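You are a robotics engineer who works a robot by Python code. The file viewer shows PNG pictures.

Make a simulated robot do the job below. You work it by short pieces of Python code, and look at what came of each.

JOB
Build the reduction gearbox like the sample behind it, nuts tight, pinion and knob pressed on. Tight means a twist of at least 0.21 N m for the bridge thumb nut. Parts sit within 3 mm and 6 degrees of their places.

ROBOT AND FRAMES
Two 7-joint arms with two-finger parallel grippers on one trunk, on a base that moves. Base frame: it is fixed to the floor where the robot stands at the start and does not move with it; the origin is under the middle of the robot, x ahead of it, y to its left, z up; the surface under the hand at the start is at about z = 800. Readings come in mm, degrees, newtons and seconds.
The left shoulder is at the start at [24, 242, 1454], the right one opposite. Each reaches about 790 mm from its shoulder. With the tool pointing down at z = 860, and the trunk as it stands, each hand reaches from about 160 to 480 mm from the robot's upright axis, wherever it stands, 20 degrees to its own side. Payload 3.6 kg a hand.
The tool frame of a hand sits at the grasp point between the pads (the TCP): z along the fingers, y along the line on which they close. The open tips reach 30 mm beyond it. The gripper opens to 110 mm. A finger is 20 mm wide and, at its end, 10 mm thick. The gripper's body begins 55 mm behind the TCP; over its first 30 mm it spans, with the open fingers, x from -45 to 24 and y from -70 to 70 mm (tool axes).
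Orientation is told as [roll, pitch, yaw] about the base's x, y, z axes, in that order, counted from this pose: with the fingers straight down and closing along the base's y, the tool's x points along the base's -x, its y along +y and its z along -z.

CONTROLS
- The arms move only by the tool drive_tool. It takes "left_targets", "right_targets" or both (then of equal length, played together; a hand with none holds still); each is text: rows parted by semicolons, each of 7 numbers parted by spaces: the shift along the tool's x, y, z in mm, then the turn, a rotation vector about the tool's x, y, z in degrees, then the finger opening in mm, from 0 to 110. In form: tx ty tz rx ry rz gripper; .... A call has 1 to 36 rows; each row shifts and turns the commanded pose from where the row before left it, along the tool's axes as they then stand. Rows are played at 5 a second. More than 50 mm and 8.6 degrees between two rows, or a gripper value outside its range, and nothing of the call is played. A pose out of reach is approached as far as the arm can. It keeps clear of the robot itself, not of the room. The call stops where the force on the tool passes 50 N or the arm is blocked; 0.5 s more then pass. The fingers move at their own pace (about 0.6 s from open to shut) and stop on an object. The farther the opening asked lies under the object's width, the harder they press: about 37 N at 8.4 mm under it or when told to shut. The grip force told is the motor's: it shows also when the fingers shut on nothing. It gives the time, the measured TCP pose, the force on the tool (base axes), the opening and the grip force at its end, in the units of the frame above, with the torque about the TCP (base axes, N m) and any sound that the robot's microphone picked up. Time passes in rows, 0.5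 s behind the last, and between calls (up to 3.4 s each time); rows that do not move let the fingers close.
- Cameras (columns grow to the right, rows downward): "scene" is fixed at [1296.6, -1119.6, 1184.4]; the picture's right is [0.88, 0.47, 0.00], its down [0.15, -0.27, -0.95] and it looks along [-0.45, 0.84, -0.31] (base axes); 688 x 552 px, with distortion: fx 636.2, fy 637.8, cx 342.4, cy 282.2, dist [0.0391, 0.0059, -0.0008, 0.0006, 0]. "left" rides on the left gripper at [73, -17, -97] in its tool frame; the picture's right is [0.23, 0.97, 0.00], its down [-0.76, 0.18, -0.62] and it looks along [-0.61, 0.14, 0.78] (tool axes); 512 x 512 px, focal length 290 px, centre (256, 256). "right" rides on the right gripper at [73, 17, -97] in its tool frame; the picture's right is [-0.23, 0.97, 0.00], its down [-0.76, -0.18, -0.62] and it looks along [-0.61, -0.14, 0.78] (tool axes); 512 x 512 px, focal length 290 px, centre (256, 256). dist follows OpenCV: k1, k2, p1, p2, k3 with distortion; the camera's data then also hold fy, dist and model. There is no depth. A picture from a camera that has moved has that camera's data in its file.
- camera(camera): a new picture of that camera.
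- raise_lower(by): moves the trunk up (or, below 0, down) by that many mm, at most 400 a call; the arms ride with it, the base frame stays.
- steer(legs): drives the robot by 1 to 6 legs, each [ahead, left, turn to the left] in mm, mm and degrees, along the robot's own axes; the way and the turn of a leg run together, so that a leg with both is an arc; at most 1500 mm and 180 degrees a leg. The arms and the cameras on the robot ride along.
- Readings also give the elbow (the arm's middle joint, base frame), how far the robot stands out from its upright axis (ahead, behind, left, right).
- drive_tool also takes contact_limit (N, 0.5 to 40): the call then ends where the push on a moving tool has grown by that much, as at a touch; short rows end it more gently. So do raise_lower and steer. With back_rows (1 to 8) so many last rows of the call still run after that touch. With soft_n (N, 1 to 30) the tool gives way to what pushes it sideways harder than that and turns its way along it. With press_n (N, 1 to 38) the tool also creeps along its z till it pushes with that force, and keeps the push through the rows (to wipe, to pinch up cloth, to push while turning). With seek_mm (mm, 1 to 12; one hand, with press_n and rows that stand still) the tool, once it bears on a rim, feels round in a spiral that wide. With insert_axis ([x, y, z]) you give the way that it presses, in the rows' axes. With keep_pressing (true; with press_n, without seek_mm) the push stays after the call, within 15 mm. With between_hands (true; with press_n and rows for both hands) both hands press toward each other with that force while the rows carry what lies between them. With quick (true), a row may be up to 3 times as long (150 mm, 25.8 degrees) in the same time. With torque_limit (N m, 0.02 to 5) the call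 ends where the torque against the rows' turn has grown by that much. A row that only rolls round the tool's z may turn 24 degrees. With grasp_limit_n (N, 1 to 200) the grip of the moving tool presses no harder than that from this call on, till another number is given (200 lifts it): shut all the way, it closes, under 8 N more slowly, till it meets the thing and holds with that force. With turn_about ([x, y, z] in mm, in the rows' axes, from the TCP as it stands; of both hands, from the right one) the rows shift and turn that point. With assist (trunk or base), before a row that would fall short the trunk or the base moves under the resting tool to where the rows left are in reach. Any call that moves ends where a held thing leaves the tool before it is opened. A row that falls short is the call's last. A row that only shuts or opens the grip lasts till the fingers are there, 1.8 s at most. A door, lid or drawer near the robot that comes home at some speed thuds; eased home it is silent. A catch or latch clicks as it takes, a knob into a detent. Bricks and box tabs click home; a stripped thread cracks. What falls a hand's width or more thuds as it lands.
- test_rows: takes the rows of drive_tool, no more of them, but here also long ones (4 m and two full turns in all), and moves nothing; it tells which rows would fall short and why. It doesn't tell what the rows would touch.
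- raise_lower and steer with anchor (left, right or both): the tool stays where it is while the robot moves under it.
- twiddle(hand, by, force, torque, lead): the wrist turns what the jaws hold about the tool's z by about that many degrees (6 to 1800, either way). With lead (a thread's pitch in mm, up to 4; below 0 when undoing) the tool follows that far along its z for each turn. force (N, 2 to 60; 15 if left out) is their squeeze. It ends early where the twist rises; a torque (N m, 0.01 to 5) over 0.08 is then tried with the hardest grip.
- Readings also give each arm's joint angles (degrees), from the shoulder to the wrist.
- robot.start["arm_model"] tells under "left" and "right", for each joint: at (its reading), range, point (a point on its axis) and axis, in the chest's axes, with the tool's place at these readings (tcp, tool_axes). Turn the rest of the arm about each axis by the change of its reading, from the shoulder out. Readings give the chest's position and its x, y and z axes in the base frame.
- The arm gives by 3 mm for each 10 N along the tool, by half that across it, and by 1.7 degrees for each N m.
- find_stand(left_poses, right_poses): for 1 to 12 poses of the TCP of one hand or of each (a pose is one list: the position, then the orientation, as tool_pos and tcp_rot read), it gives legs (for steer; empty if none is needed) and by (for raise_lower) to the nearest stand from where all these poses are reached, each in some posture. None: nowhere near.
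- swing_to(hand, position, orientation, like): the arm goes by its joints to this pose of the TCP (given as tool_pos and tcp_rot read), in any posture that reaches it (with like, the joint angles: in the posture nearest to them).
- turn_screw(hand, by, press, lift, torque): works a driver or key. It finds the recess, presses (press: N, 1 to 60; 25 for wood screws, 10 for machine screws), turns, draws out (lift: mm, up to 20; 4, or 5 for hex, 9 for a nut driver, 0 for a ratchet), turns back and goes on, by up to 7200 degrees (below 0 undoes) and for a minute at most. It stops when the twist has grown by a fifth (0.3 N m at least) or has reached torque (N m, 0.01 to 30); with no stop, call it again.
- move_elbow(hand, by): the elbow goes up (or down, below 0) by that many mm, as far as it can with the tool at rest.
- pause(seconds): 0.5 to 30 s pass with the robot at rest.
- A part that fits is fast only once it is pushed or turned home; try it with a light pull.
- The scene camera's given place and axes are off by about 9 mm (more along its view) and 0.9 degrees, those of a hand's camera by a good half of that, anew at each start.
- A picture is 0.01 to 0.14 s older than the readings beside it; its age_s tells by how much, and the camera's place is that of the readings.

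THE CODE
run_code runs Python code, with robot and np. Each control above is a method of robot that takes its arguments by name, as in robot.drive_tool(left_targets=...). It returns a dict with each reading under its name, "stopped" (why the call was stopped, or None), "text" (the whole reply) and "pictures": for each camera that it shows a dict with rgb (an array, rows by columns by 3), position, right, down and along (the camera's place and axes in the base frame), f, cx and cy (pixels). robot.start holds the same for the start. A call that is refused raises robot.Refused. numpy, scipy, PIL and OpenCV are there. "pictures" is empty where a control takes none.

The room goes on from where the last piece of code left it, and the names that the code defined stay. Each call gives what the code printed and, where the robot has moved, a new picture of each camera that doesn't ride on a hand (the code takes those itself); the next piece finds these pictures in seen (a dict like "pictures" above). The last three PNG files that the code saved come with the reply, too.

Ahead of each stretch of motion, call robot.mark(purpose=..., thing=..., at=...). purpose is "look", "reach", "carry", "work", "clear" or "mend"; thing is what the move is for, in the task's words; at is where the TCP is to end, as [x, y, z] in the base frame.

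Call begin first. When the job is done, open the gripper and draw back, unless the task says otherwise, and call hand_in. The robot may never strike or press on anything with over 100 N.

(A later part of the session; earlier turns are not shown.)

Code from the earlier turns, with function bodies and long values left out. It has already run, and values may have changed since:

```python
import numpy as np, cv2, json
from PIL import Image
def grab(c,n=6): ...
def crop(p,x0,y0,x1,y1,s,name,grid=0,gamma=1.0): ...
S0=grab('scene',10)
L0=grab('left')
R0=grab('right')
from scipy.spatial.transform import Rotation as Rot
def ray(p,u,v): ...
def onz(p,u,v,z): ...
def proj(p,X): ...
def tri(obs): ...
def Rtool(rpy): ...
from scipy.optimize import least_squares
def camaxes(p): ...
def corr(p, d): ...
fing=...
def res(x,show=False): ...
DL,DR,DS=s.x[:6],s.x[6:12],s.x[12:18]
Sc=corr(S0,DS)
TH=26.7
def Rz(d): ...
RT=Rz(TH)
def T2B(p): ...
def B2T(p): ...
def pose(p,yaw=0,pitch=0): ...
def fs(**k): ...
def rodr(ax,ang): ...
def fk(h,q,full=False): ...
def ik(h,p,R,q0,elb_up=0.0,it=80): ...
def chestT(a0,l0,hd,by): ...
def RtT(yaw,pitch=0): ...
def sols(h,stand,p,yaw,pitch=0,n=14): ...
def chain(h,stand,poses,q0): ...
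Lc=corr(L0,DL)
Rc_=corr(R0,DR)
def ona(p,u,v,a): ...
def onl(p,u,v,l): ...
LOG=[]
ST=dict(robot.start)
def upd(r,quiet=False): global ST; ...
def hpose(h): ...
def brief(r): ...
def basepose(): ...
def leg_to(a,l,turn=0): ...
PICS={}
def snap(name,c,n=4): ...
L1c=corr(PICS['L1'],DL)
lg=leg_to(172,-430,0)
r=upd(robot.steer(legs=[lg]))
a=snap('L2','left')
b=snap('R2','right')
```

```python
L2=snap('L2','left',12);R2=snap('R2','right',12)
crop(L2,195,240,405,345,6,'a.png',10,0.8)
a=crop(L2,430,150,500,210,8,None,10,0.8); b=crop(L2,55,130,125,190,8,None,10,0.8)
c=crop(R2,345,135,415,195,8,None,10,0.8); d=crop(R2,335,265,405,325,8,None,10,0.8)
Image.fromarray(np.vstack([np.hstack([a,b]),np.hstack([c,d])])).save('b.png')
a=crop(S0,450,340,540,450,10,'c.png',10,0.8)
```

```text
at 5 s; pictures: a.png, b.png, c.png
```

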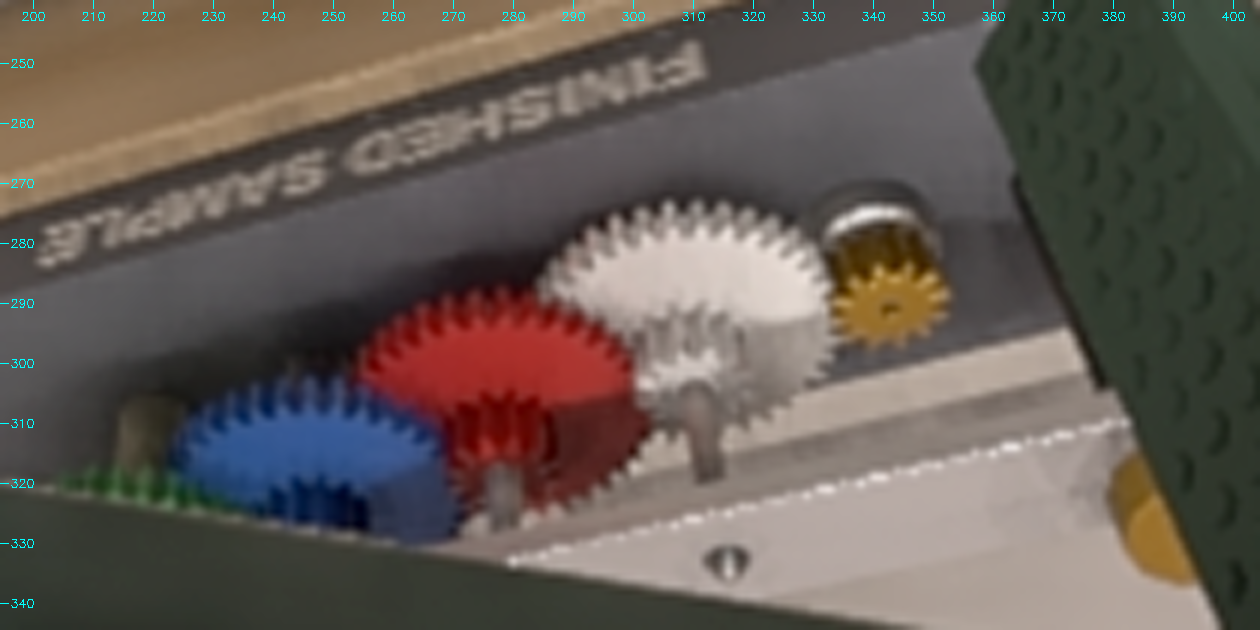

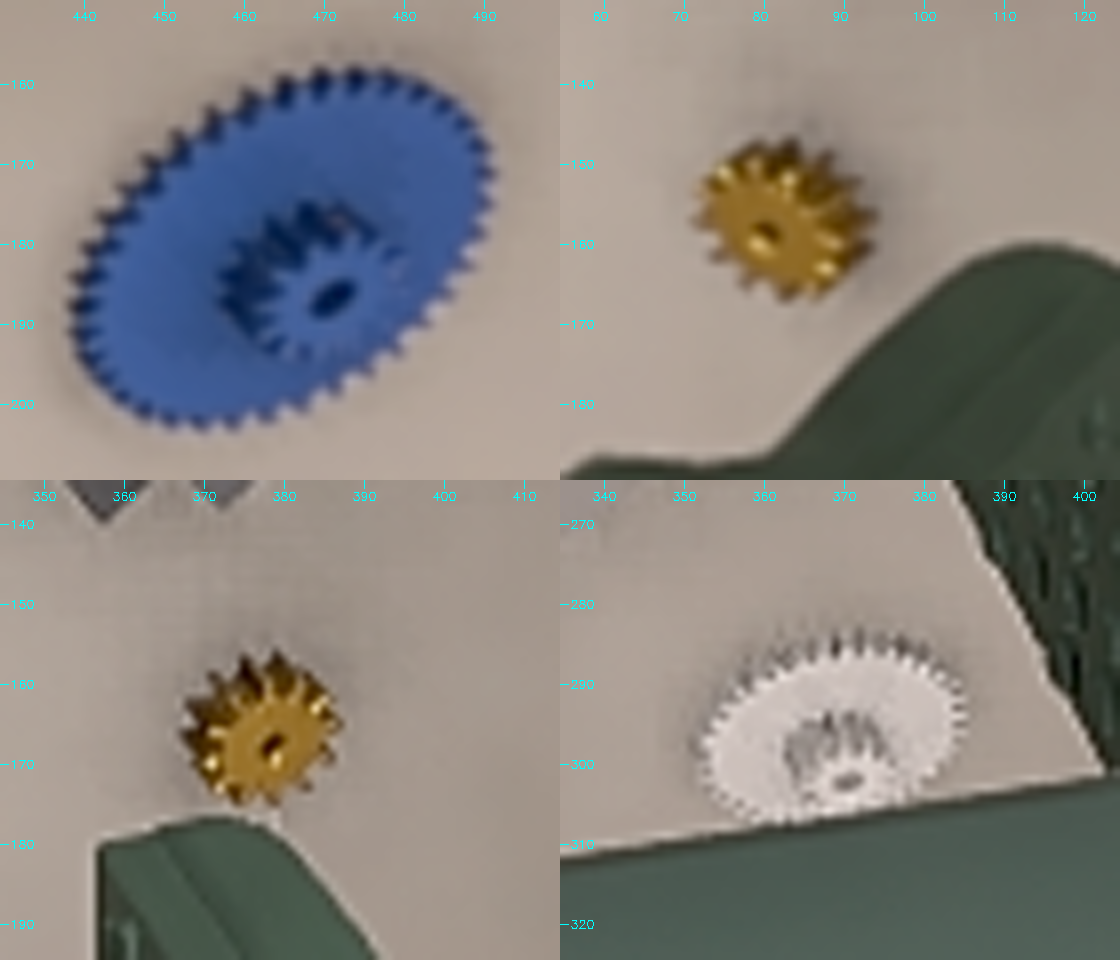

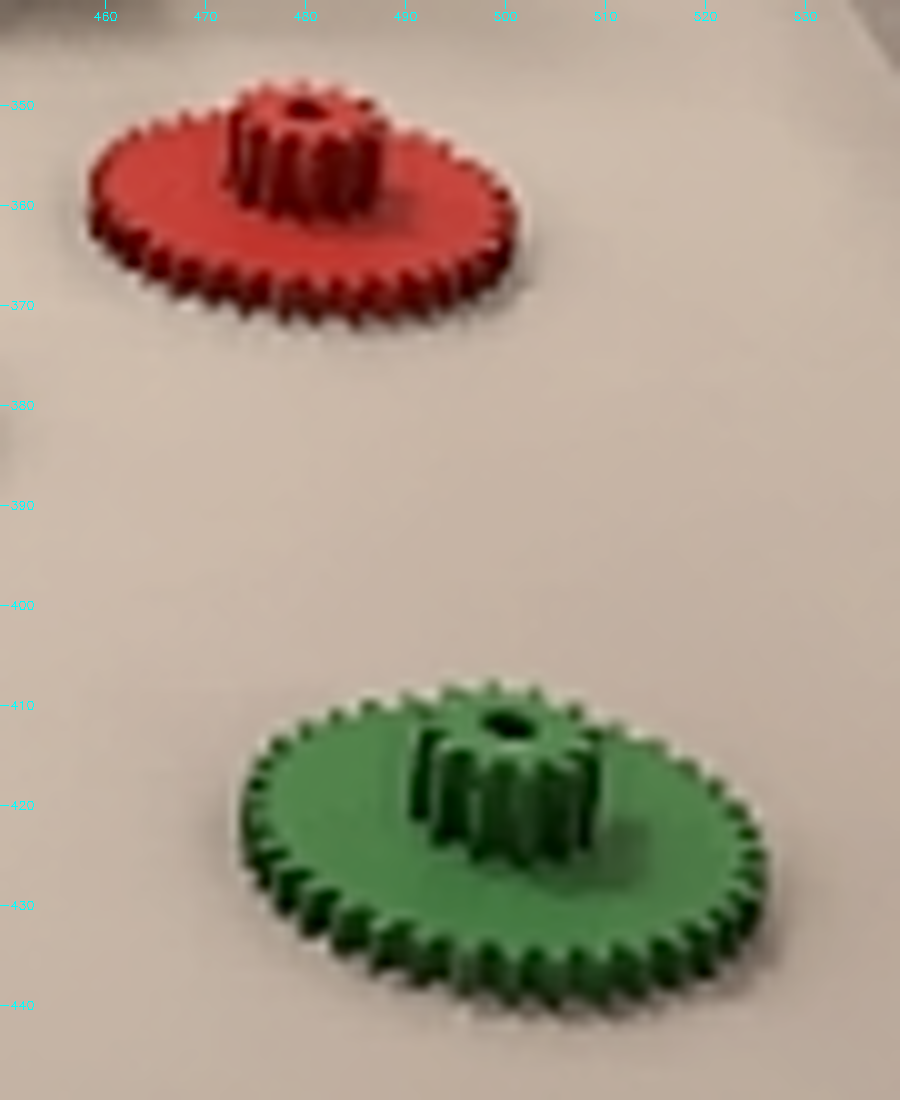

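```python
from scipy import ndimage as ndi
for nm,p,c in (('L0',L0,'left'),('R0',R0,'right')):
    p['cam']=c;p['tpos']=np.array(robot.start[c+'_tool_pos']);p['trot']=np.array(robot.start[c+'_tcp_rot']);p['open']=110;PICS[nm]=p
S0['cam']='scene';PICS['S0']=S0
def blob(p,u,v,r=5,dark=True,frac=0.5,info=False,ch=None):
    im=p['rgb'].astype(np.float32); g=im.mean(2) if ch is None else im@np.array(ch,np.float32)
    if not dark: g=-g
    s_=6
    for it in range(2):
        xs=u+np.arange(-r*s_,r*s_+1)/s_;ys=v+np.arange(-r*s_,r*s_+1)/s_
        XX,YY=np.meshgrid(xs,ys)
        w=cv2.remap(g,XX.astype(np.float32),YY.astype(np.float32),cv2.INTER_CUBIC,borderMode=cv2.BORDER_REPLICATE)
        rr=np.hypot(XX-u,YY-v)
        ring=np.median(w[(rr>0.8*r)&(rr<=r)])
        inner=np.where(rr<0.5*r,w,1e9);i0=np.unravel_index(inner.argmin(),w.shape)
        th=w[i0]+frac*(ring-w[i0])
        lab,_=ndi.label((w<th)&(rr<=r));m=ndi.binary_fill_holes(lab==lab[i0])
        u,v=XX[m].mean(),YY[m].mean()
    if info:
        C=np.cov(np.array([XX[m],YY[m]]));return u,v,4*np.sqrt(np.linalg.eigvalsh(C))
    return float(u),float(v)
OBS=[]
def add(pn,name,u,v,r=0,dark=True,sig=None):
    if r: u,v=blob(PICS[pn],u,v,r,dark)
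    global OBS
    OBS=[o for o in OBS if not(o[0]==pn and o[1]==name)]
    OBS.append((pn,name,u,v,sig or (0.3 if r else 0.6)))
def sheet(items,name='a.png',R=14,s=6,per=7):
    tiles=[]
    for pn,nm,u,v,*_ in items:
        im=PICS[pn]['rgb'];M=np.array([[s,0,(R-u)*s],[0,s,(R-v)*s]],np.float32)
        t=cv2.warpAffine(im,M,(2*R*s,2*R*s),flags=cv2.INTER_CUBIC);t=np.ascontiguousarray((255*(t/255.)**0.75).astype(np.uint8))
        c=R*s;cv2.line(t,(c-6,c),(c+6,c),(255,0,0),1);cv2.line(t,(c,c-6),(c,c+6),(255,0,0),1)
        cv2.putText(t,pn+' '+nm,(2,12),0,0.42,(0,255,255),1);tiles.append(t)
    while len(tiles)%per: tiles.append(np.zeros_like(tiles[0]))
    Image.fromarray(np.vstack([np.hstack(tiles[i:i+per]) for i in range(0,len(tiles),per)])).save(name)
for pn,L in {'S0':[('big',252.8,271.5,0),('h1',249.8,278,3),('h2',246.6,284.6,3),('h3',243.3,291.3,3),('h4',239.5,298.8,3),('cream',229,234.5,0),('bc1',236.5,263,0),('bc2',278,263,0),('bc3',205,316.7,0),('bc4',257.5,316.7,0),('st2',230.3,265.9,0),('st1',253.8,228,0),('white',424.6,369,4),('pin',285,328,0),('br6',330.4,436,7),('br5',332,408,5),('br4',332.8,392.7,5),('br3',333.5,378,4),('br2',334,365,4),('br1',335.3,342,5),('sp1',290,247.3,0),('sp2',294,232,0),('sp3',312,248,0),('sp4',301.3,235,0)],
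 'L0':[('cream',97,107.8,6),('blackA',160.5,254.3,5),('blackB',195.6,247.8,5),('sp2',102,256.7,4),('sp3',107.5,269.8,4),('sp4',143.5,249.3,4)],
 'R0':[('cream',408,109.7,6),('blackA',484.3,223.3,6),('sp1',344.4,277,3),('big',252,294,11),('h1',235.7,303.8,4),('h2',220.2,313,4),('h3',205.5,321.4,4),('h4',191.8,329.6,4),('bc1',263,263,0),('bc2',294,292,0)],
 'L1':[('big',199.3,196.5,0),('h1',172.5,207,5),('h2',147,216.5,5),('h3',122.5,225.5,3),('sp1',325.5,203,4),('sp2',410,180,5),('sp3',378,208,4),('sp4',448,169,5),('st1',220,219.5,0),('bc2',255,210,0),('pin',92,285,0)],
 'R1':[('h2',475.5,174.5,6),('h3',446,195.5,6),('st2',376,291,0)],
 'L2':[('h4',89,38,8),('h3',124,18.5,8),('pin',80.4,159,0),('bc4',56.5,118.5,0),('blue',471,186.7,5)],
 'R2':[('h4',419,44,8),('pin',378.6,167.8,0),('st2',394.3,113.5,0),('bc4',372.3,138,0),('white',370.5,302,3),('br6',258.3,319,4),('br5',280.5,303.5,4),('br4',296.5,292.3,4),('br3',313,280.5,4),('br2',331,268,4)]}.items():
    for nm,u,v,r_ in L: add(pn,nm,u,v,r_)
sheet(OBS[:35],'a.png');sheet(OBS[35:],'b.png')
```

```text
at 5 s; pictures: a.png, b.png
```

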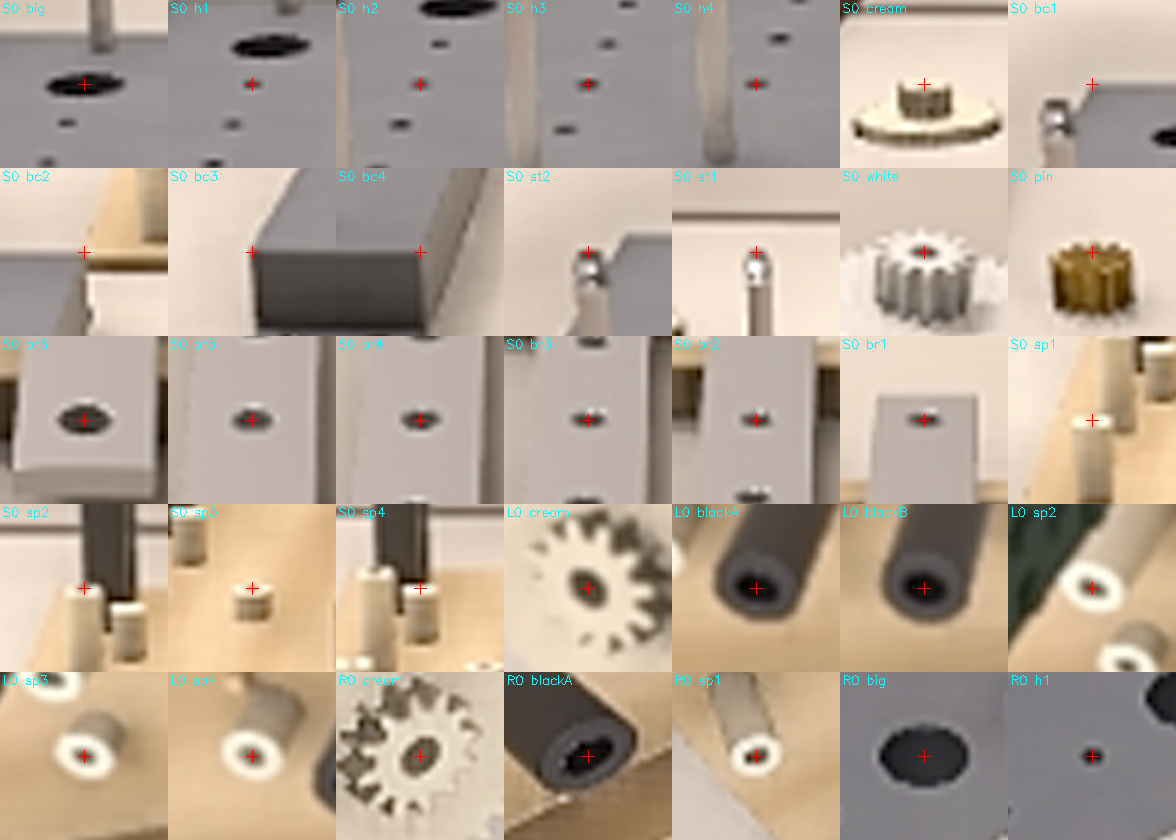

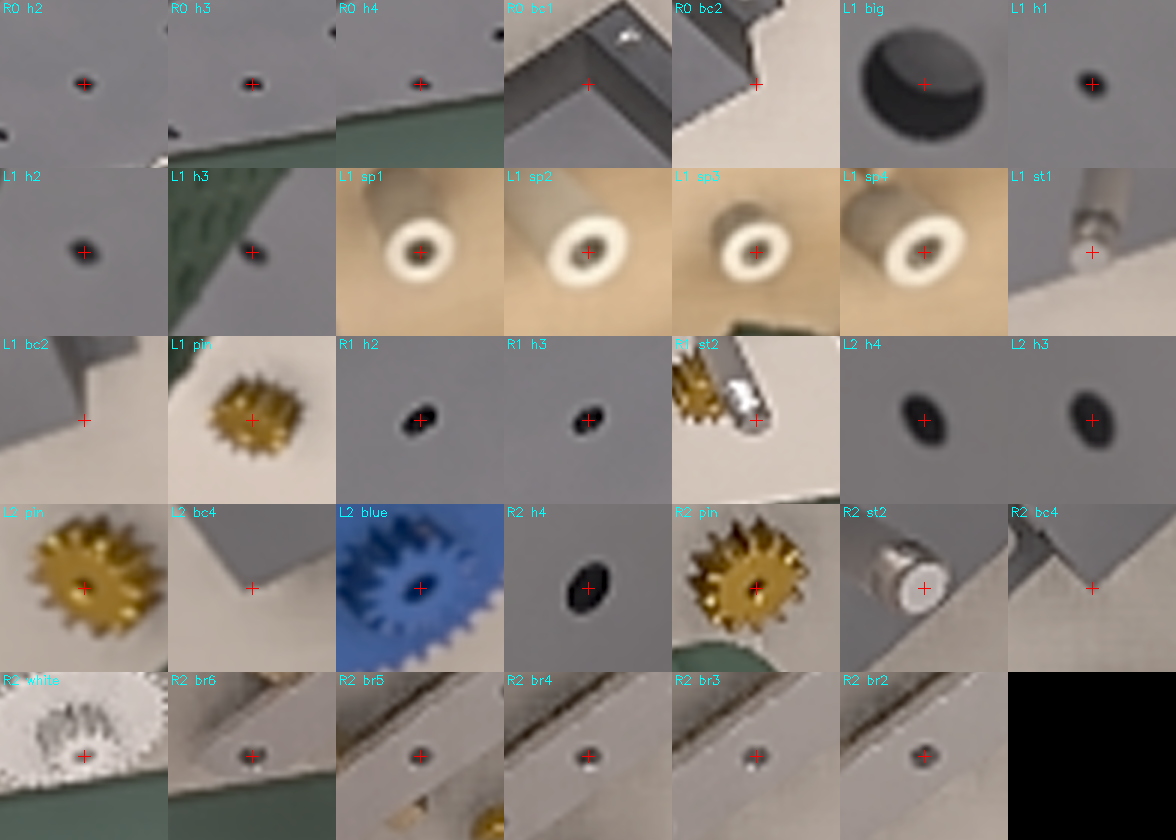

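```python
r=upd(robot.pause(seconds=0.5))
for c in('left','right'):
    p=snap('tmp',c,1);print(p['off'],p['position'],PICS[c[0].upper()+'2']['position'],p['tpos'],PICS[c[0].upper()+'2']['tpos'])
    print(np.round(Rtool(p['trot']).T@camaxes(p),4).T.tolist())
```

```text
t 5.8 stopped: None
  left T [ 579.3 -511.3 1043.5] rot [  0.   -0.1 -34.4] F [-0.6  0.3 -0.5] M [0.01, -0.02, -0.01] open 110.0 g 0.1 q [10.1, -5.6, -9.5, 101.8, 54.9, -146.6, 67.8] elb [ 377.6 -318.5 1150.8]
  right T [ 400.9 -774.4 1052.2] rot [  0.    0.  -34.4] F [ 0.4  0.  -0.5] M [0.02, 0.01, 0.01] open 110.3 g 0.1 q [67.2, 36.4, -99.5, 102.1, -139.3, 85.6, -133.6] elb [ 166.3 -915.3 1340.2]
[ 73.7 -17.1 -98.6] [ 671.8 -203.5 1142. ] [ 671.7 -203.7 1142.2] [ 747.3 -196.5 1043.5] [ 747.2 -196.7 1043.6]
[[0.2282, 0.9736, -0.0027], [-0.7634, 0.1772, -0.6211], [-0.6042, 0.1438, 0.7837]]
[ 71.9  15.8 -96.8] [ 637.  -486.4 1149. ] [ 636.8 -486.5 1149.1] [ 706.1 -511.7 1052.2] [ 706.  -511.8 1052.2]
[[-0.226, 0.9741, -0.0002], [-0.7621, -0.1769, -0.6228], [-0.6067, -0.1406, 0.7824]]
at 6 s; pictures: scene
```

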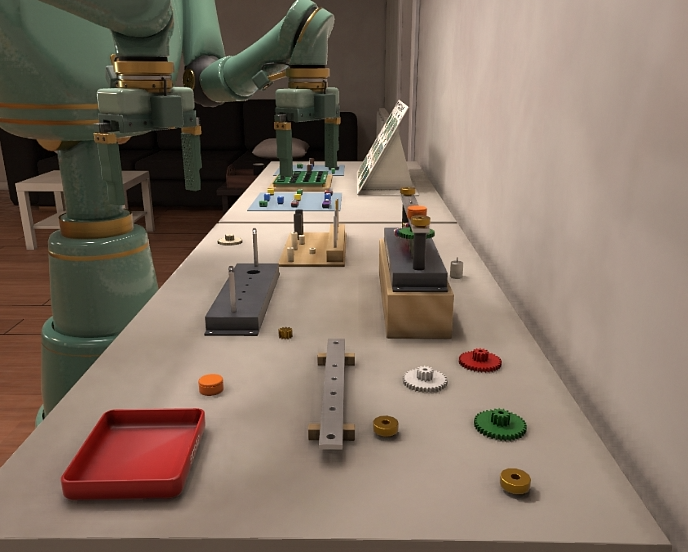

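```python
from scipy.sparse import lil_matrix
def orth(A):
    U,_,Vt=np.linalg.svd(A);return U@Vt
NOM={'left':(np.array([72.8,-17,-97.3]),orth(np.array([[0.2272,0.9738,0],[-0.7623,0.1778,-0.6223],[-0.606,0.1414,0.7828]]).T)),
     'right':(np.array([72.8,17,-97.3]),orth(np.array([[-0.2272,0.9738,0],[-0.7623,-0.1778,-0.6223],[-0.606,-0.1414,0.7828]]).T))}
WC=0.5
def toolest(p,w=None):
    w=WC if w is None else w
    m,A=NOM[p['cam']];R1=Rtool(p['trot']);t1=np.array(p['tpos'])
    R2=camaxes(p)@A.T;t2=np.array(p['position'])-R2@m
    R=R1@Rot.from_rotvec(w*Rot.from_matrix(R1.T@R2).as_rotvec()).as_matrix()
    return RT.T@((1-w)*t1+w*t2),RT.T@R
CAL={'left':DL.copy(),'right':DR.copy(),'scene':DS.copy()}
def mount(c,d=None):
    d=CAL[c] if d is None else d
    m,A=NOM[c];return m+A@d[:3],A@Rot.from_rotvec(np.radians(d[3:6])).as_matrix()
PD={}
def camT(p,d=None,e=None,te=None):
    """camera in the table frame"""
    c=p['cam'];q={k:p[k] for k in('f','cx','cy','fy','dist','rgb','cam') if k in p}
    if c=='scene':
        k=corr(p,CAL[c] if d is None else d);q['position']=B2T(k['position'])
        for n in('right','down','along'): q[n]=B2T(k[n])
        return q
    t,R=toolest(p) if te is None else te
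    if e is not None:
        t=t+e[:3];R=Rot.from_rotvec(np.radians(e[3:])).as_matrix()@R
    m,A=mount(c,d);q['position']=t+R@m;q['right'],q['down'],q['along']=(R@A).T;q['t']=t;q['R']=R
    return q
def CT(name,fit=True): return camT(PICS[name],e=PD.get(name) if fit else None)
def toolcam(c,d=None):
    m,A=mount(c,d);return dict(position=m,right=A[:,0],down=A[:,1],along=A[:,2],f=289.8,cx=CX,cy=CX)
CX=256.
PT={};FIX={}
TOBS=[(h,np.array(q,float),uv,1.0) for h in fing for q,uv in fing[h]]
def BA(show=True,sp=0.5,sr=0.07,only=None):
    global PT,PD
    pn=sorted({o[0] for o in OBS if PICS[o[0]]['cam']!='scene'})
    nm=[n for n in dict.fromkeys(o[1] for o in OBS) if len({o[0] for o in OBS if o[1]==n})>1]
    ob=[o for o in OBS if o[1] in nm]
    X=np.array([tri([(CT(o[0]),o[2],o[3]) for o in ob if o[1]==n])[0] for n in nm])
    te={n:toolest(PICS[n]) for n in pn}
    x0=np.r_[CAL['left'],CAL['right'],CAL['scene'],np.zeros(6*len(pn)),X.ravel()]
    ci={'left':0,'right':6,'scene':12};o1=18+6*len(pn)
    grp={}
    for o in ob: grp.setdefault(o[0],[]).append(o)
    G={k:(np.array([nm.index(o[1]) for o in g]),np.array([[o[2],o[3]] for o in g]),np.array([o[4] for o in g])) for k,g in grp.items()}
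    def f(x,rep=False):
        X=x[o1:].reshape(-1,3);r=[]
        for k,(idx,uv,sg) in G.items():
            p=PICS[k];c=p['cam'];d=x[ci[c]:ci[c]+6]
            C=camT(p,d) if c=='scene' else camT(p,d,x[18+6*pn.index(k):24+6*pn.index(k)],te[k])
            e=np.atleast_2d(proj(C,X[idx]))-uv;r.append((e/sg[:,None]).ravel())
            if rep:
                print(k,'rms %.2f'%np.sqrt((e**2).mean()),[(nm[i],np.round(ee,1).tolist()) for i,ee in zip(idx,e) if np.abs(ee).max()>1.0],'' if c=='scene' else np.round(x[18+6*pn.index(k):24+6*pn.index(k)],2).tolist())
        tc={h:toolcam(h,x[ci[h]:ci[h]+6]) for h in('left','right')}
        e=np.array([(proj(tc[h],q)-uv)/sg for h,q,uv,sg in TOBS]);r.append(e.ravel())
        if rep: print('tool',e.ravel())
        r.append(x[:18]/np.array([4,4,8,.5,.5,.5]*2+[7,7,14,.9,.9,.9]))
        r.append((x[18:o1].reshape(-1,6)/([sp]*3+[sr]*3)).ravel())
        return np.concatenate(r)
    s=least_squares(f,x0,loss='soft_l1',f_scale=2.,x_scale='jac',max_nfev=30);x=s.x
    for c in ci: CAL[c]=x[ci[c]:ci[c]+6].copy()
    for i,k in enumerate(pn): PD[k]=x[18+6*i:24+6*i].copy()
    for n,Xi in zip(nm,x[o1:].reshape(-1,3)): PT[n]=Xi.copy()
    print('cost %.1f'%s.cost,{c:np.round(v,2).tolist() for c,v in CAL.items()})
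    if show:
        f(x,True)
        for n in nm:
            if only is None or n in only: print(n,PT[n],end='; ')
        print()
    return s
for WC in(0,1,0.5): BA(WC==0.5)
```

```text
cost 273.7 {'left': [1.8, 0.61, 12.33, 0.41, -0.45, -0.57], 'right': [5.13, -4.14, -1.75, -0.49, -0.15, 0.21], 'scene': [-0.01, 4.14, -2.26, -0.78, 0.49, 0.77]}
cost 268.5 {'left': [1.16, 0.47, 12.74, 0.38, -0.24, -0.58], 'right': [4.65, -4.07, -2.39, -0.5, 0.01, 0.25], 'scene': [1.64, 5.65, -3.16, -0.69, 0.42, 0.51]}
cost 270.2 {'left': [1.48, 0.54, 12.54, 0.4, -0.35, -0.57], 'right': [4.89, -4.1, -2.07, -0.5, -0.06, 0.23], 'scene': [0.83, 4.96, -2.76, -0.73, 0.45, 0.64]}
S0 rms 0.22 [] 
L0 rms 0.05 [] [-0.02, -0.08, -0.11, 0.0, 0.01, 0.01]
R0 rms 0.07 [] [0.09, 0.48, 0.14, 0.04, -0.02, 0.03]
L1 rms 0.43 [('pin', [-0.8, 1.8])] [0.11, 0.11, 0.03, -0.01, -0.02, -0.01]
R1 rms 11.04 [('st2', [23.9, -12.7])] [0.43, -31.62, -0.19, -0.15, -0.01, -0.13]
L2 rms 0.31 [] [-0.23, 0.07, 0.09, 0.0, 0.02, 0.0]
R2 rms 0.32 [] [-0.37, 0.54, 0.06, 0.08, 0.03, 0.05]
tool [ 0.2 -0.8  0.4  2.1  0.2 -1.4 -1.1  0.9 -0.2 -0.4  0.2  1.4 -0.1 -0.5  0.1 -0.6]
big [ 470.3 -479.8  824.5]; h1 [ 470.8 -516.2  824.2]; h2 [ 470.4 -551.6  824.5]; h3 [ 470.6 -587.7  824.5]; h4 [ 470.6 -624.4  824. ]; cream [ 370.5 -179.6  815.6]; bc1 [ 430.8 -425.3  823.9]; bc2 [ 510.2 -425.7  823.8]; bc4 [ 510.5 -699.5  823.1]; st2 [ 470.2 -681.4  899. ]; st1 [ 470.4 -444.3  896.9]; white [ 745.1 -855.6  815. ]; pin [ 552.6 -713.8  810.2]; br6 [  631.1 -1014.2   817.5]; br5 [ 630.8 -958.3  817.5]; br4 [ 630.7 -922.3  817.3]; br3 [ 630.5 -886.2  817.3]; br2 [ 630.3 -850.4  817.4]; sp1 [ 525.8 -345.4  831.9]; sp2 [ 525.7 -257.6  841.1]; sp3 [ 565.9 -285.7  814.3]; sp4 [ 538.2 -211.7  822.8]; blackA [ 525.6 -169.4  862. ];
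at 6 s; pictures: none, as the robot has not moved
```

```python
OBS=[o for o in OBS if not(o[0]=='R1' and o[1] in('h2','h3')) and not(o[0]=='L1' and o[1]=='pin')]
add('R1','h1',475.5,174.5,6);add('R1','h2',446,195.5,6);PD={}
for WC in(0,1,0.5): BA(WC==0.5)
S=CT('S0')
print('motor',onz(S,456,276,800),'blue',onz(CT('L2'),471,186.7,815.5))
C=CT('L2')
def on_a(C,u,v,a): 
    o,d=ray(C,u,v);return o+d*(a-o[0])/d[0]
def on_l(C,u,v,l): 
    o,d=ray(C,u,v);return o+d*(l-o[1])/d[1]
print('sample pinion top',on_a(C,342.7,290.5,751.5),'shaft1 top',on_a(C,315.7,333.5,751.5),'white top',on_a(C,312,305,751.5),'red top',on_a(C,278,318,751.5))
print('sample base top',on_l(S,392.7,272.3,-698),on_l(S,446.5,272.3,-698),'nut',on_l(S,420,217,-679),on_l(S,407.5,188,-443),'knob',on_l(S,416.5,207.3,-623))
print('table back',onz(C,500,272,800),onz(C,460,279,800))
crop(L2,400,230,512,370,7,'a.png',10,0.9);
```

```text
cost 12.6 {'left': [1.2, 0.28, 12.42, 0.27, -0.26, -0.52], 'right': [4.37, -4.01, -2.06, -0.45, 0.11, 0.21], 'scene': [-0.31, 5.14, 0.47, -0.72, 0.55, 0.38]}
cost 13.9 {'left': [0.51, 0.11, 12.88, 0.24, -0.03, -0.52], 'right': [3.73, -3.78, -2.8, -0.4, 0.33, 0.24], 'scene': [1.67, 6.41, -1.39, -0.65, 0.47, 0.12]}
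cost 12.0 {'left': [0.85, 0.2, 12.66, 0.26, -0.14, -0.52], 'right': [4.06, -3.89, -2.43, -0.43, 0.22, 0.23], 'scene': [0.67, 5.8, -0.46, -0.68, 0.51, 0.25]}
S0 rms 0.10 [] 
L0 rms 0.03 [] [-0.14, 0.12, -0.08, 0.01, 0.01, -0.0]
R0 rms 0.04 [] [0.06, -0.07, 0.06, -0.0, -0.01, -0.02]
L1 rms 0.08 [] [0.08, -0.12, -0.01, -0.01, -0.0, 0.0]
R1 rms 0.10 [] [-0.03, 0.02, 0.03, 0.0, 0.0, 0.01]
L2 rms 0.15 [] [-0.03, -0.04, 0.06, -0.01, 0.0, -0.0]
R2 rms 0.13 [] [0.06, 0.11, -0.04, 0.01, -0.01, 0.0]
tool [ 0.1 -0.8  0.3  2.1  0.5 -1.5 -0.9  0.8  0.1 -0.5  0.2  1.3 -0.2 -0.2 -0.2 -0.5]
big [ 471.5 -479.9  823.5]; h1 [ 471.9 -516.4  823.2]; h2 [ 472.  -552.5  823.1]; h3 [ 471.7 -588.1  823.4]; h4 [ 471.7 -624.   823.4]; cream [ 371.2 -179.   814.7]; bc1 [ 431.9 -425.5  822.7]; bc2 [ 511.3 -425.5  823.1]; bc4 [ 511.8 -699.2  822.4]; st2 [ 471.8 -680.   896.2]; st1 [ 471.2 -444.6  895.9]; white [ 746.3 -854.8  815.6]; pin [ 553.9 -713.6  810.5]; br6 [  632.6 -1013.8   817.5]; br5 [ 632.3 -957.9  817.6]; br4 [ 632.2 -922.   817.4]; br3 [ 632.  -885.9  817.4]; br2 [ 631.7 -850.1  817.4]; sp1 [ 526.7 -345.1  831.5]; sp2 [ 526.6 -257.   840.6]; sp3 [ 567.  -285.1  813.7]; sp4 [ 539.  -210.9  822.5]; blackA [ 526.1 -168.6  862.1]; 
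motor [ 850.4 -429.9  800. ] blue [ 741.3 -306.6  815.5]
sample pinion top [ 751.5 -480.   914.6] shaft1 top [ 751.5 -516.   959.7] white top [ 751.5 -514.4  924. ] red top [ 751.5 -552.3  930.4]
sample base top [ 712.9 -698.   893.2] [ 791.2 -698.   893.6] nut [ 751.5 -679.   971.2] [ 751.9 -443.   970.1] knob [ 751.5 -623.   973.5]
table back [ 919.4 -247.2  800. ] [ 913.9 -302.8  800. ]
at 6 s; pictures: a.png
```

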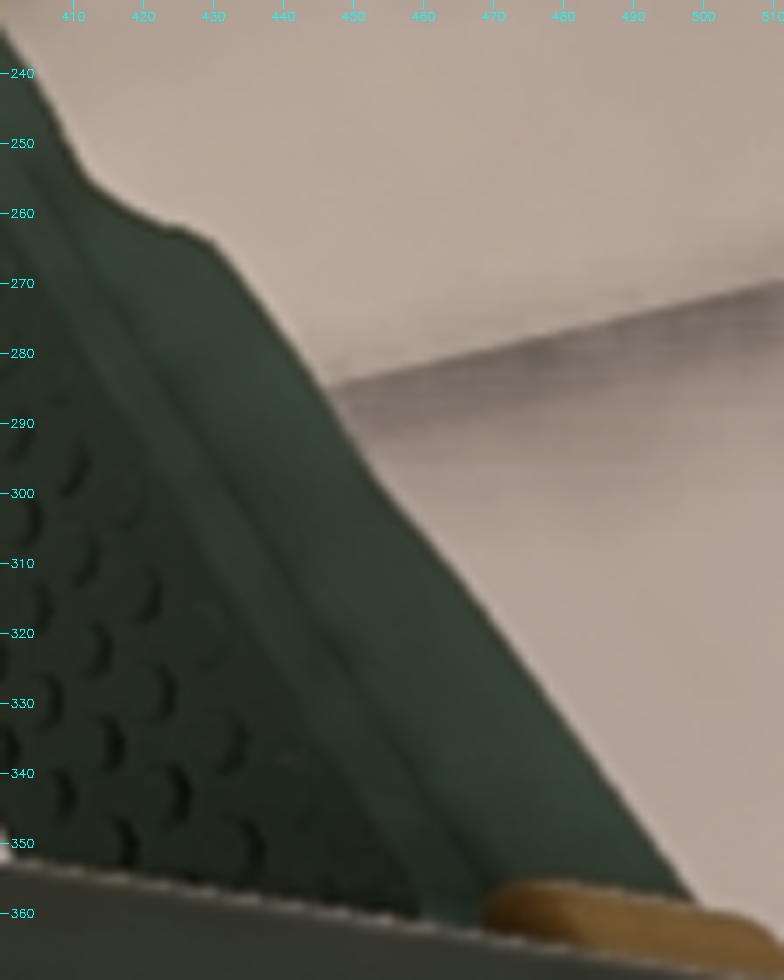

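```python
crop(L0,285,150,355,290,8,'a.png',10,0.7)
C=CT('L0')
for v in (180,190,200,210): print(v,onz(C,310,v,0))
crop(S0,440,245,475,285,20,'b.png',5,0.9);
crop(R2,0,170,220,345,5,'c.png',10,0.7);
```

```text
180 [876.7  86.8   0. ]
190 [921.1  81.6   0. ]
200 [967.7  76.2   0. ]
210 [1016.4   70.5    0. ]
at 6 s; pictures: a.png, b.png, c.png
```

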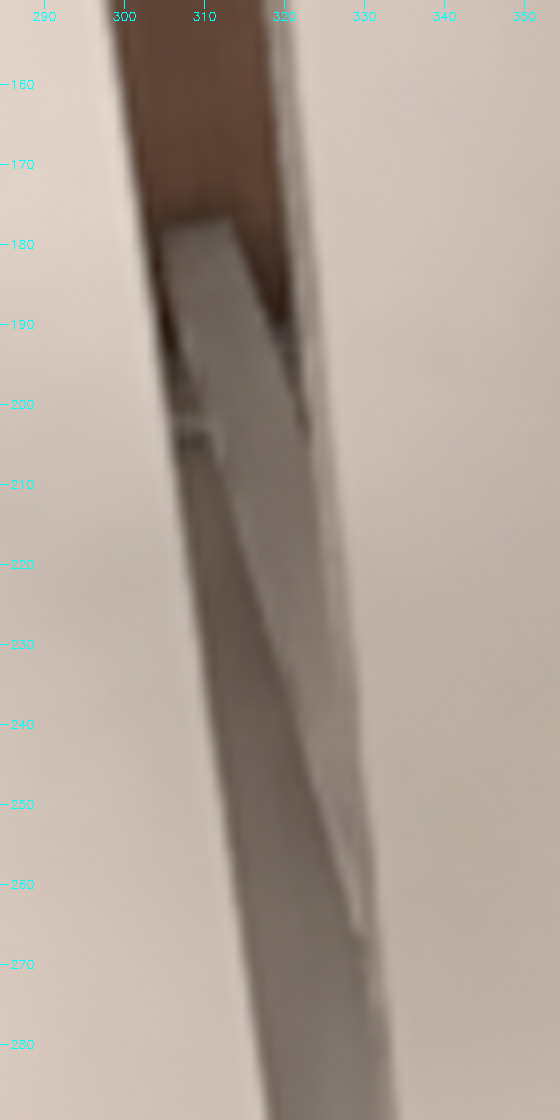

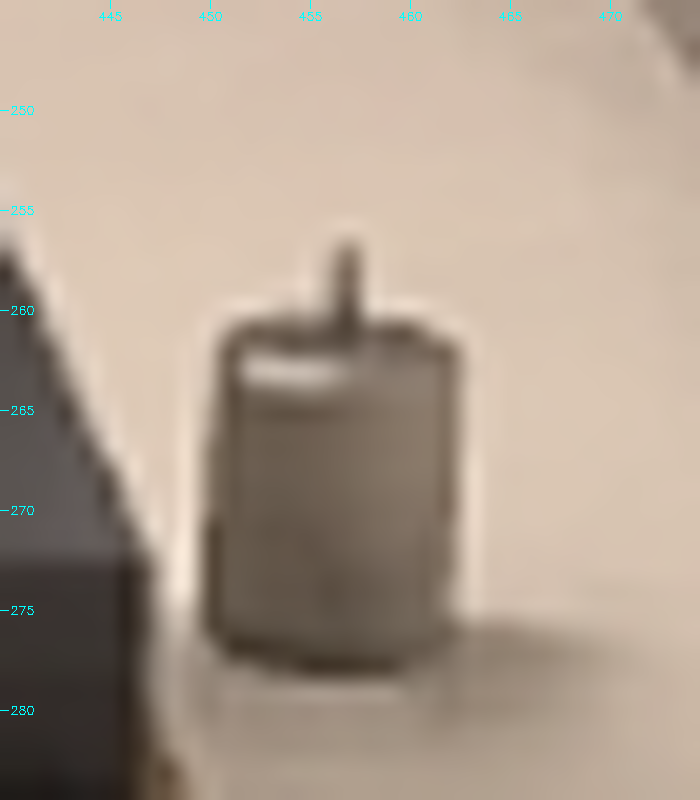

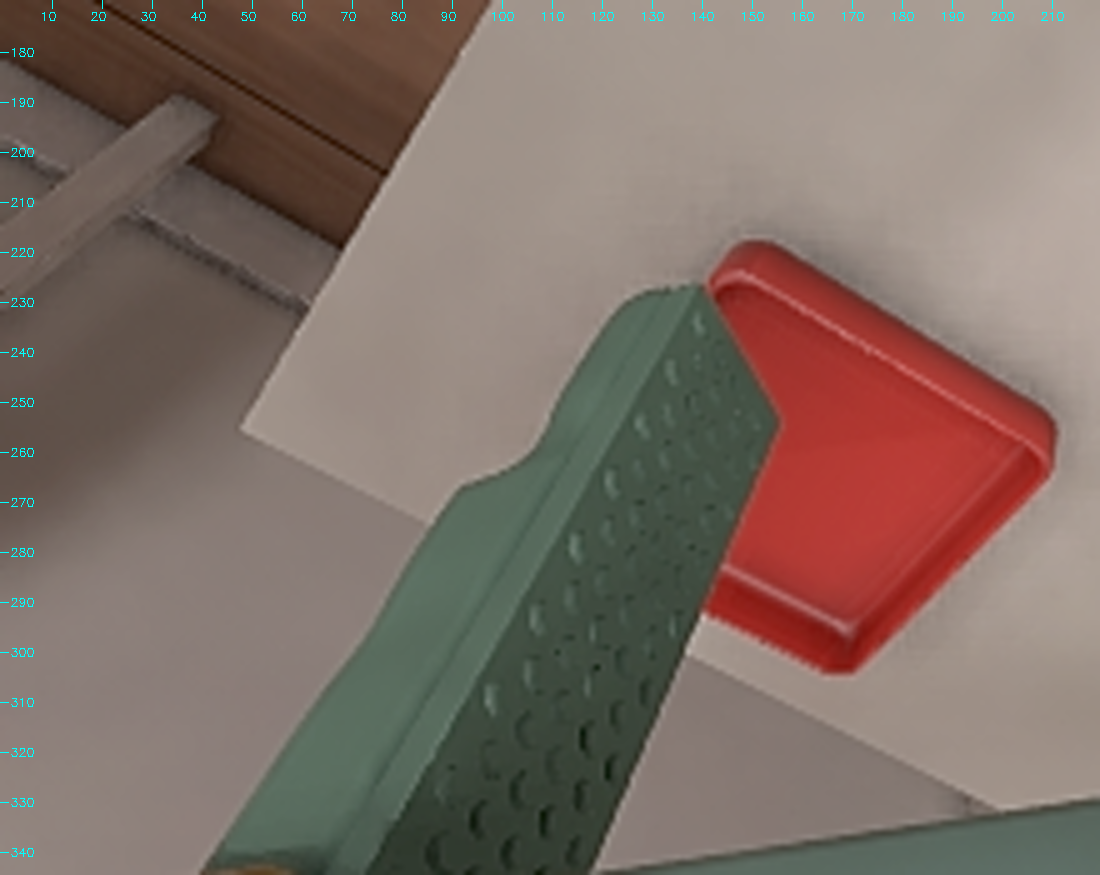

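```python
from scipy.spatial.transform import Slerp
OPEN={'left':110.,'right':110.}
def cur(h):
    p=grab(h,1);p['cam']=h;p['tpos']=np.array(ST[h+'_tool_pos']);p['trot']=np.array(ST[h+'_tcp_rot'])
    return toolest(p)
def dense(h,way,start=None,blend=40,v=45.,w=8.):
    t0,R0_=cur(h) if start is None else start
    Ps=[t0];Rs=[R0_];Os=[OPEN[h]]
    for wp in way:
        Ps.append(np.array(wp[0],float));Rs.append(Rs[-1] if wp[1] is None else (RtT(wp[1]) if np.isscalar(wp[1]) else wp[1]));Os.append(Os[-1] if len(wp)<3 or wp[2] is None else wp[2])
    Ps=np.array(Ps);n=len(Ps)-1
    u=np.linspace(0,n,n*200+1);P=np.array([np.interp(u,np.arange(n+1),Ps[:,k]) for k in range(3)]).T
    for i in range(1,n):
        l0=np.linalg.norm(Ps[i]-Ps[i-1]);l1=np.linalg.norm(Ps[i+1]-Ps[i])
        if min(l0,l1)<1e-6: continue
        f0=min(blend/l0,0.5 if i>1 else 0.8);f1=min(blend/l1,0.5 if i<n-1 else 0.8)
        m=(u>=i-f0)&(u<=i+f1);s_=((u[m]-(i-f0))/(f0+f1))[:,None]
        A=Ps[i]+f0*(Ps[i-1]-Ps[i]);B=Ps[i]+f1*(Ps[i+1]-Ps[i])
        P[m]=(1-s_)**2*A+2*s_*(1-s_)*Ps[i]+s_**2*B
    R=Slerp(np.arange(n+1),Rot.from_matrix(np.array(Rs)))(u);O=np.interp(u,np.arange(n+1),Os)
    c=np.hypot(np.linalg.norm(np.diff(P,axis=0),axis=1)/v,np.degrees((R[:-1].inv()*R[1:]).magnitude())/w)+1e-9
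    return P,R,O,np.r_[0,np.cumsum(c)]
def nrows(D): return max(1,int(np.ceil(D[3][-1]+min(2.0,D[3][-1]*2))))
def mkrows(D,N,tail=0):
    P,R,O,c=D
    k=np.arange(N)+0.5;vel=np.minimum(1,np.minimum(k,N-k)/2.0);s_=np.r_[0,np.cumsum(vel)]/vel.sum()*c[-1]
    ii=np.interp(s_,c,np.arange(len(c)));lo=np.minimum(ii.astype(int),len(c)-2);fr=ii-lo
    Pp=P[lo]*(1-fr[:,None])+P[lo+1]*fr[:,None];Rr=R[np.round(ii).astype(int)];Oo=O[np.round(ii).astype(int)]
    rows=[]
    for i in range(N):
        d=Rr[i].inv().apply(Pp[i+1]-Pp[i]);rv=np.degrees((Rr[i].inv()*Rr[i+1]).as_rotvec())
        rows.append(list(d)+list(rv)+[Oo[i+1]])
    rows+=[[0]*6+[O[-1]]]*tail
    return rows
def fmt(rows): return '; '.join(' '.join('%.3f'%x for x in r) for r in rows)
def go(left=None,right=None,test=False,tail=1,blend=40,v=45.,w=8.,N=None,quiet=False,**kw):
    W={h:x for h,x in(('left',left),('right',right)) if x}
    D={h:dense(h,x,blend=blend,v=v,w=w) for h,x in W.items()}
    N=N or max(nrows(d) for d in D.values())
    rows={h+'_targets':fmt(mkrows(d,N,tail)) for h,d in D.items()}
    if test:
        r=robot.test_rows(**rows);print(N,r['text']);return r
    r=robot.drive_tool(**rows,**kw)
    for h,d in D.items(): OPEN[h]=float(d[2][-1])
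    print('rows',N,end=' ');return upd(r,quiet)
C=CT('L2');print('sample motor front top/bottom',on_a(C,340,274,739.5),on_a(C,339.5,269.7,739.5))
add('L1','blkFL',309,297.5);add('L2','blkFL',375.5,182.5);add('L2','blkFR',154,253);add('S0','blkFR',386.5,337.5)
sheet(OBS[-4:],'a.png',per=4,s=10)
print(tri([(CT('L1'),309,297.5),(CT('L2'),375.5,182.5)]),tri([(CT('S0'),386.5,337.5),(CT('L2'),154,253)]))
go(left=[((850,-426,1100),-90,44)],right=[((554,-714,1100),-45,40)],test=True);
```

```text
sample motor front top/bottom [ 739.5 -477.8  902.1] [ 739.5 -476.9  895.5]
(array([ 705.4, -405.9,  800.2]), [0.04, 0.04]) (array([ 704.4, -719.3,  798.8]), [0.45, 0.45])
12 every row is in reach
at 6 s; pictures: scene, a.png
```

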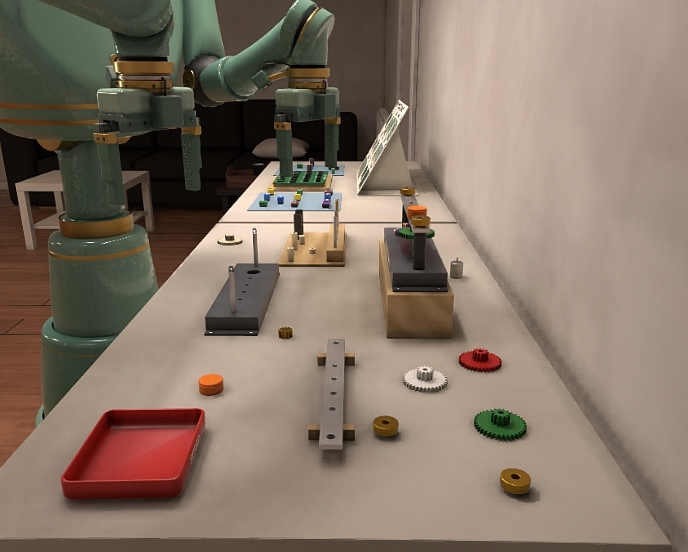

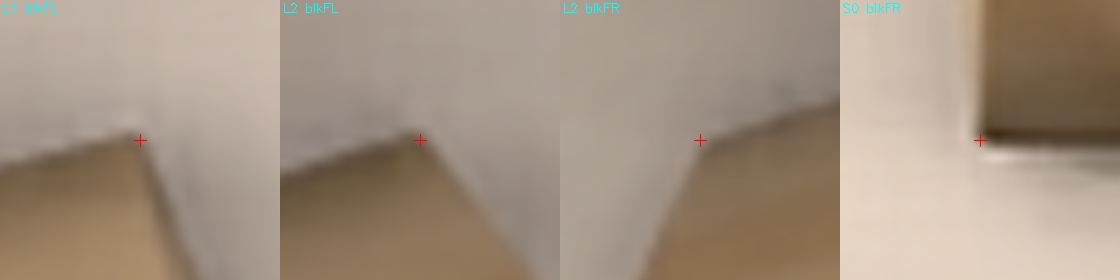

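```python
def mark(purpose,thing,p): robot.mark(purpose=purpose,thing=thing,at=[round(float(v),1) for v in T2B(p)])
mark('reach','motor',(850,-426,853))
go(left=[((850,-426,1100),-90,44)],right=[((554,-714,1100),-45,40)])
print(ST['chest position'],ST['chest axes'])
a=snap('L3','left');b=snap('R3','right');print(a['off'],b['off'])
crop(a,0,0,512,400,2,'a.png',20);crop(b,0,0,512,400,2,'b.png',20);
```

```text
rows 12 t 9.5 stopped: None
  left T [ 848.8 -424.6 1099.5] rot [  0.   -0.2 -90.2] F [ 0.3 -0.4  0.5] M [0.01, -0.03, 0.0] open 43.6 g 0.0 q [50.0, 21.4, -12.9, 48.5, 64.2, -118.9, -20.5] elb [ 593.5 -290.7 1282.2]
  right T [ 554.7 -713.  1099.5] rot [ -0.1   0.1 -44.8] F [-1.3 -0.6 -0.4] M [0.03, 0.03, -0.02] open 40.2 g 0.2 q [73.7, 8.1, -95.1, 69.6, -131.0, 92.5, -133.5] elb [ 296.4 -825.9 1360.5]
  extra {"left joints allow a turn about the tool's z of": [150.0, -230.0], "right joints allow a turn about the tool's z of": [320.0, -40.0]}
[354.3, -305.9, 1453.3] [[0.991, -0.1332, -0.0122], [0.1332, 0.9911, -0.0001], [0.0121, -0.0015, 0.9999]]
[ 73.3 -16.9 -96.6] [ 72.8  16.3 -96.9]
at 10 s; pictures: scene, a.png, b.png
```

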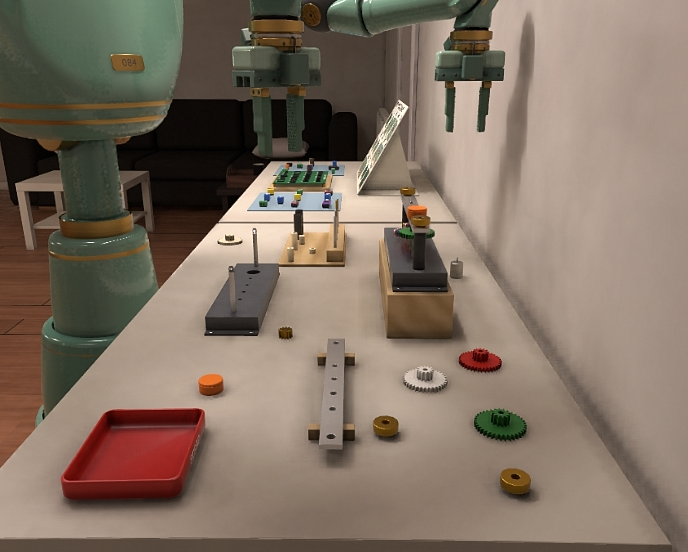

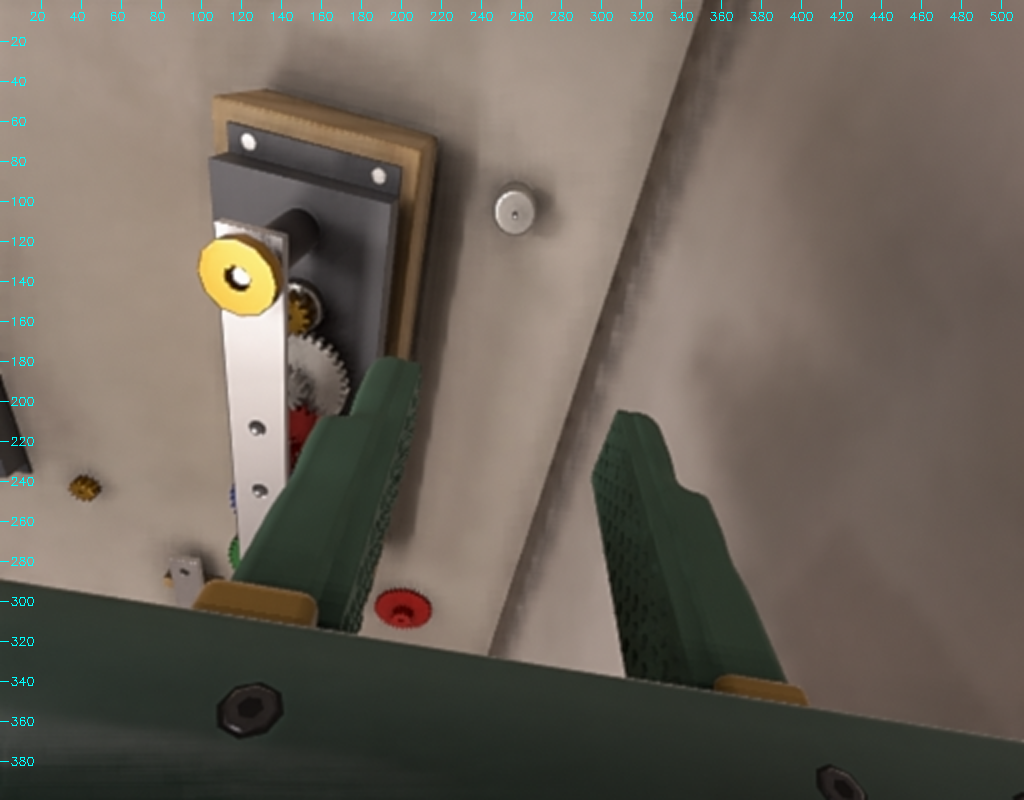

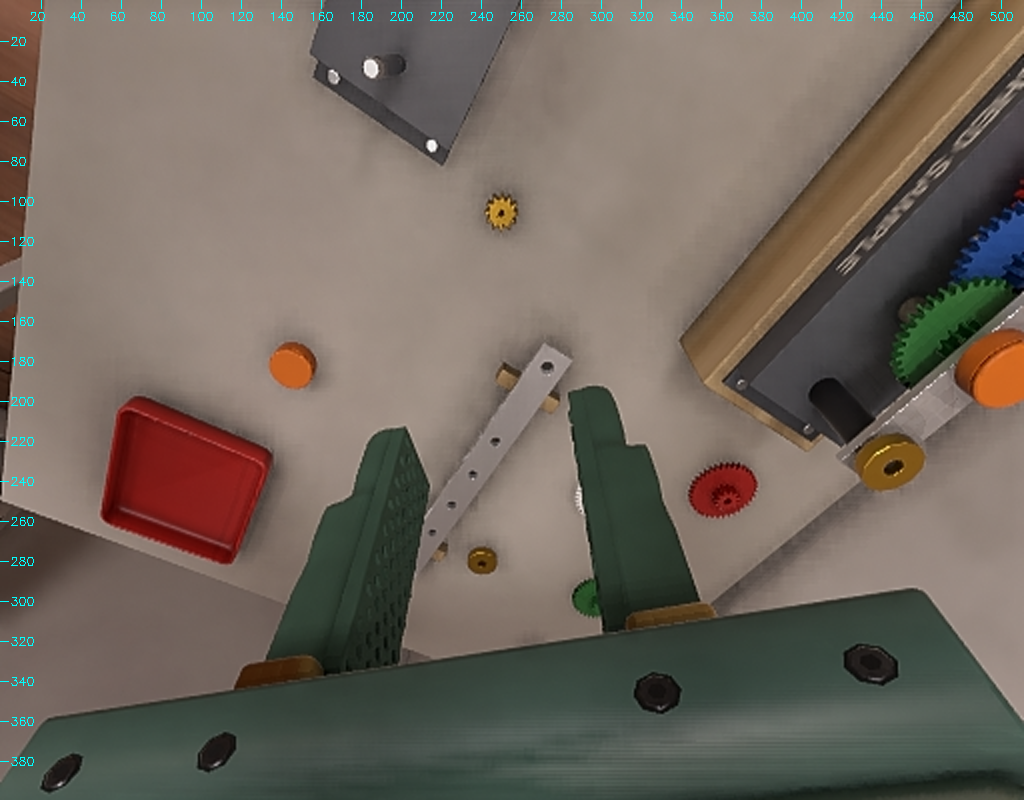

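```python
OBS=[o for o in OBS if not o[1].startswith('blk')]
n0=len(OBS)
add('L3','motor',257.2,106.8,2.5);add('S0','motor',456.9,256.7);add('L3','br1',92,286,3);add('L3','pin',42,244.5)
add('R3','pin',250.3,106.3);add('R3','st2',185.2,33.8,6,False);add('R3','br1',273.5,183,6);add('R3','br2',247.5,220.5,4);add('R3','br3',236.3,237,4);add('R3','br4',225.8,252,4);add('R3','br5',216,266,3)
add('R3','red',363.5,250,3);add('S0','red',480,350.3,4);add('R3','nut1',241,281.5,3);add('S0','nut1',385,421.5,7)
add('L3','ssh1',128,213,7);add('L2','ssh1',315.7,333.3)
add('L3','fl',209.3,180.7);add('L3','fr',308.5,204.5);add('L3','fr2',295.5,239.5);add('R3','fl',202,213.5);add('R3','fl2',214.5,243);add('R3','fr',284,195.5)
sheet(OBS[n0:],'a.png',s=7,per=6)
for h,o_,pn in(('left',43.6,'L3'),('right',40.2,'R3')):
    print([np.round(proj(toolcam(h),(sx,sy*o_/2,30)),1).tolist() for sy in(-1,1) for sx in(10,-10)])
crop(PICS['L3'],90,90,200,300,5,'b.png',10,1.0);crop(PICS['R3'],400,80,512,260,6,'c.png',10,0.7);
```

```text
[[211.3, 181.5], [205.4, 220.5], [307.5, 203.1], [293.7, 238.6]]
[[203.0, 212.4], [215.5, 243.7], [282.1, 195.6], [288.7, 229.3]]
at 10 s; pictures: a.png, b.png, c.png
```

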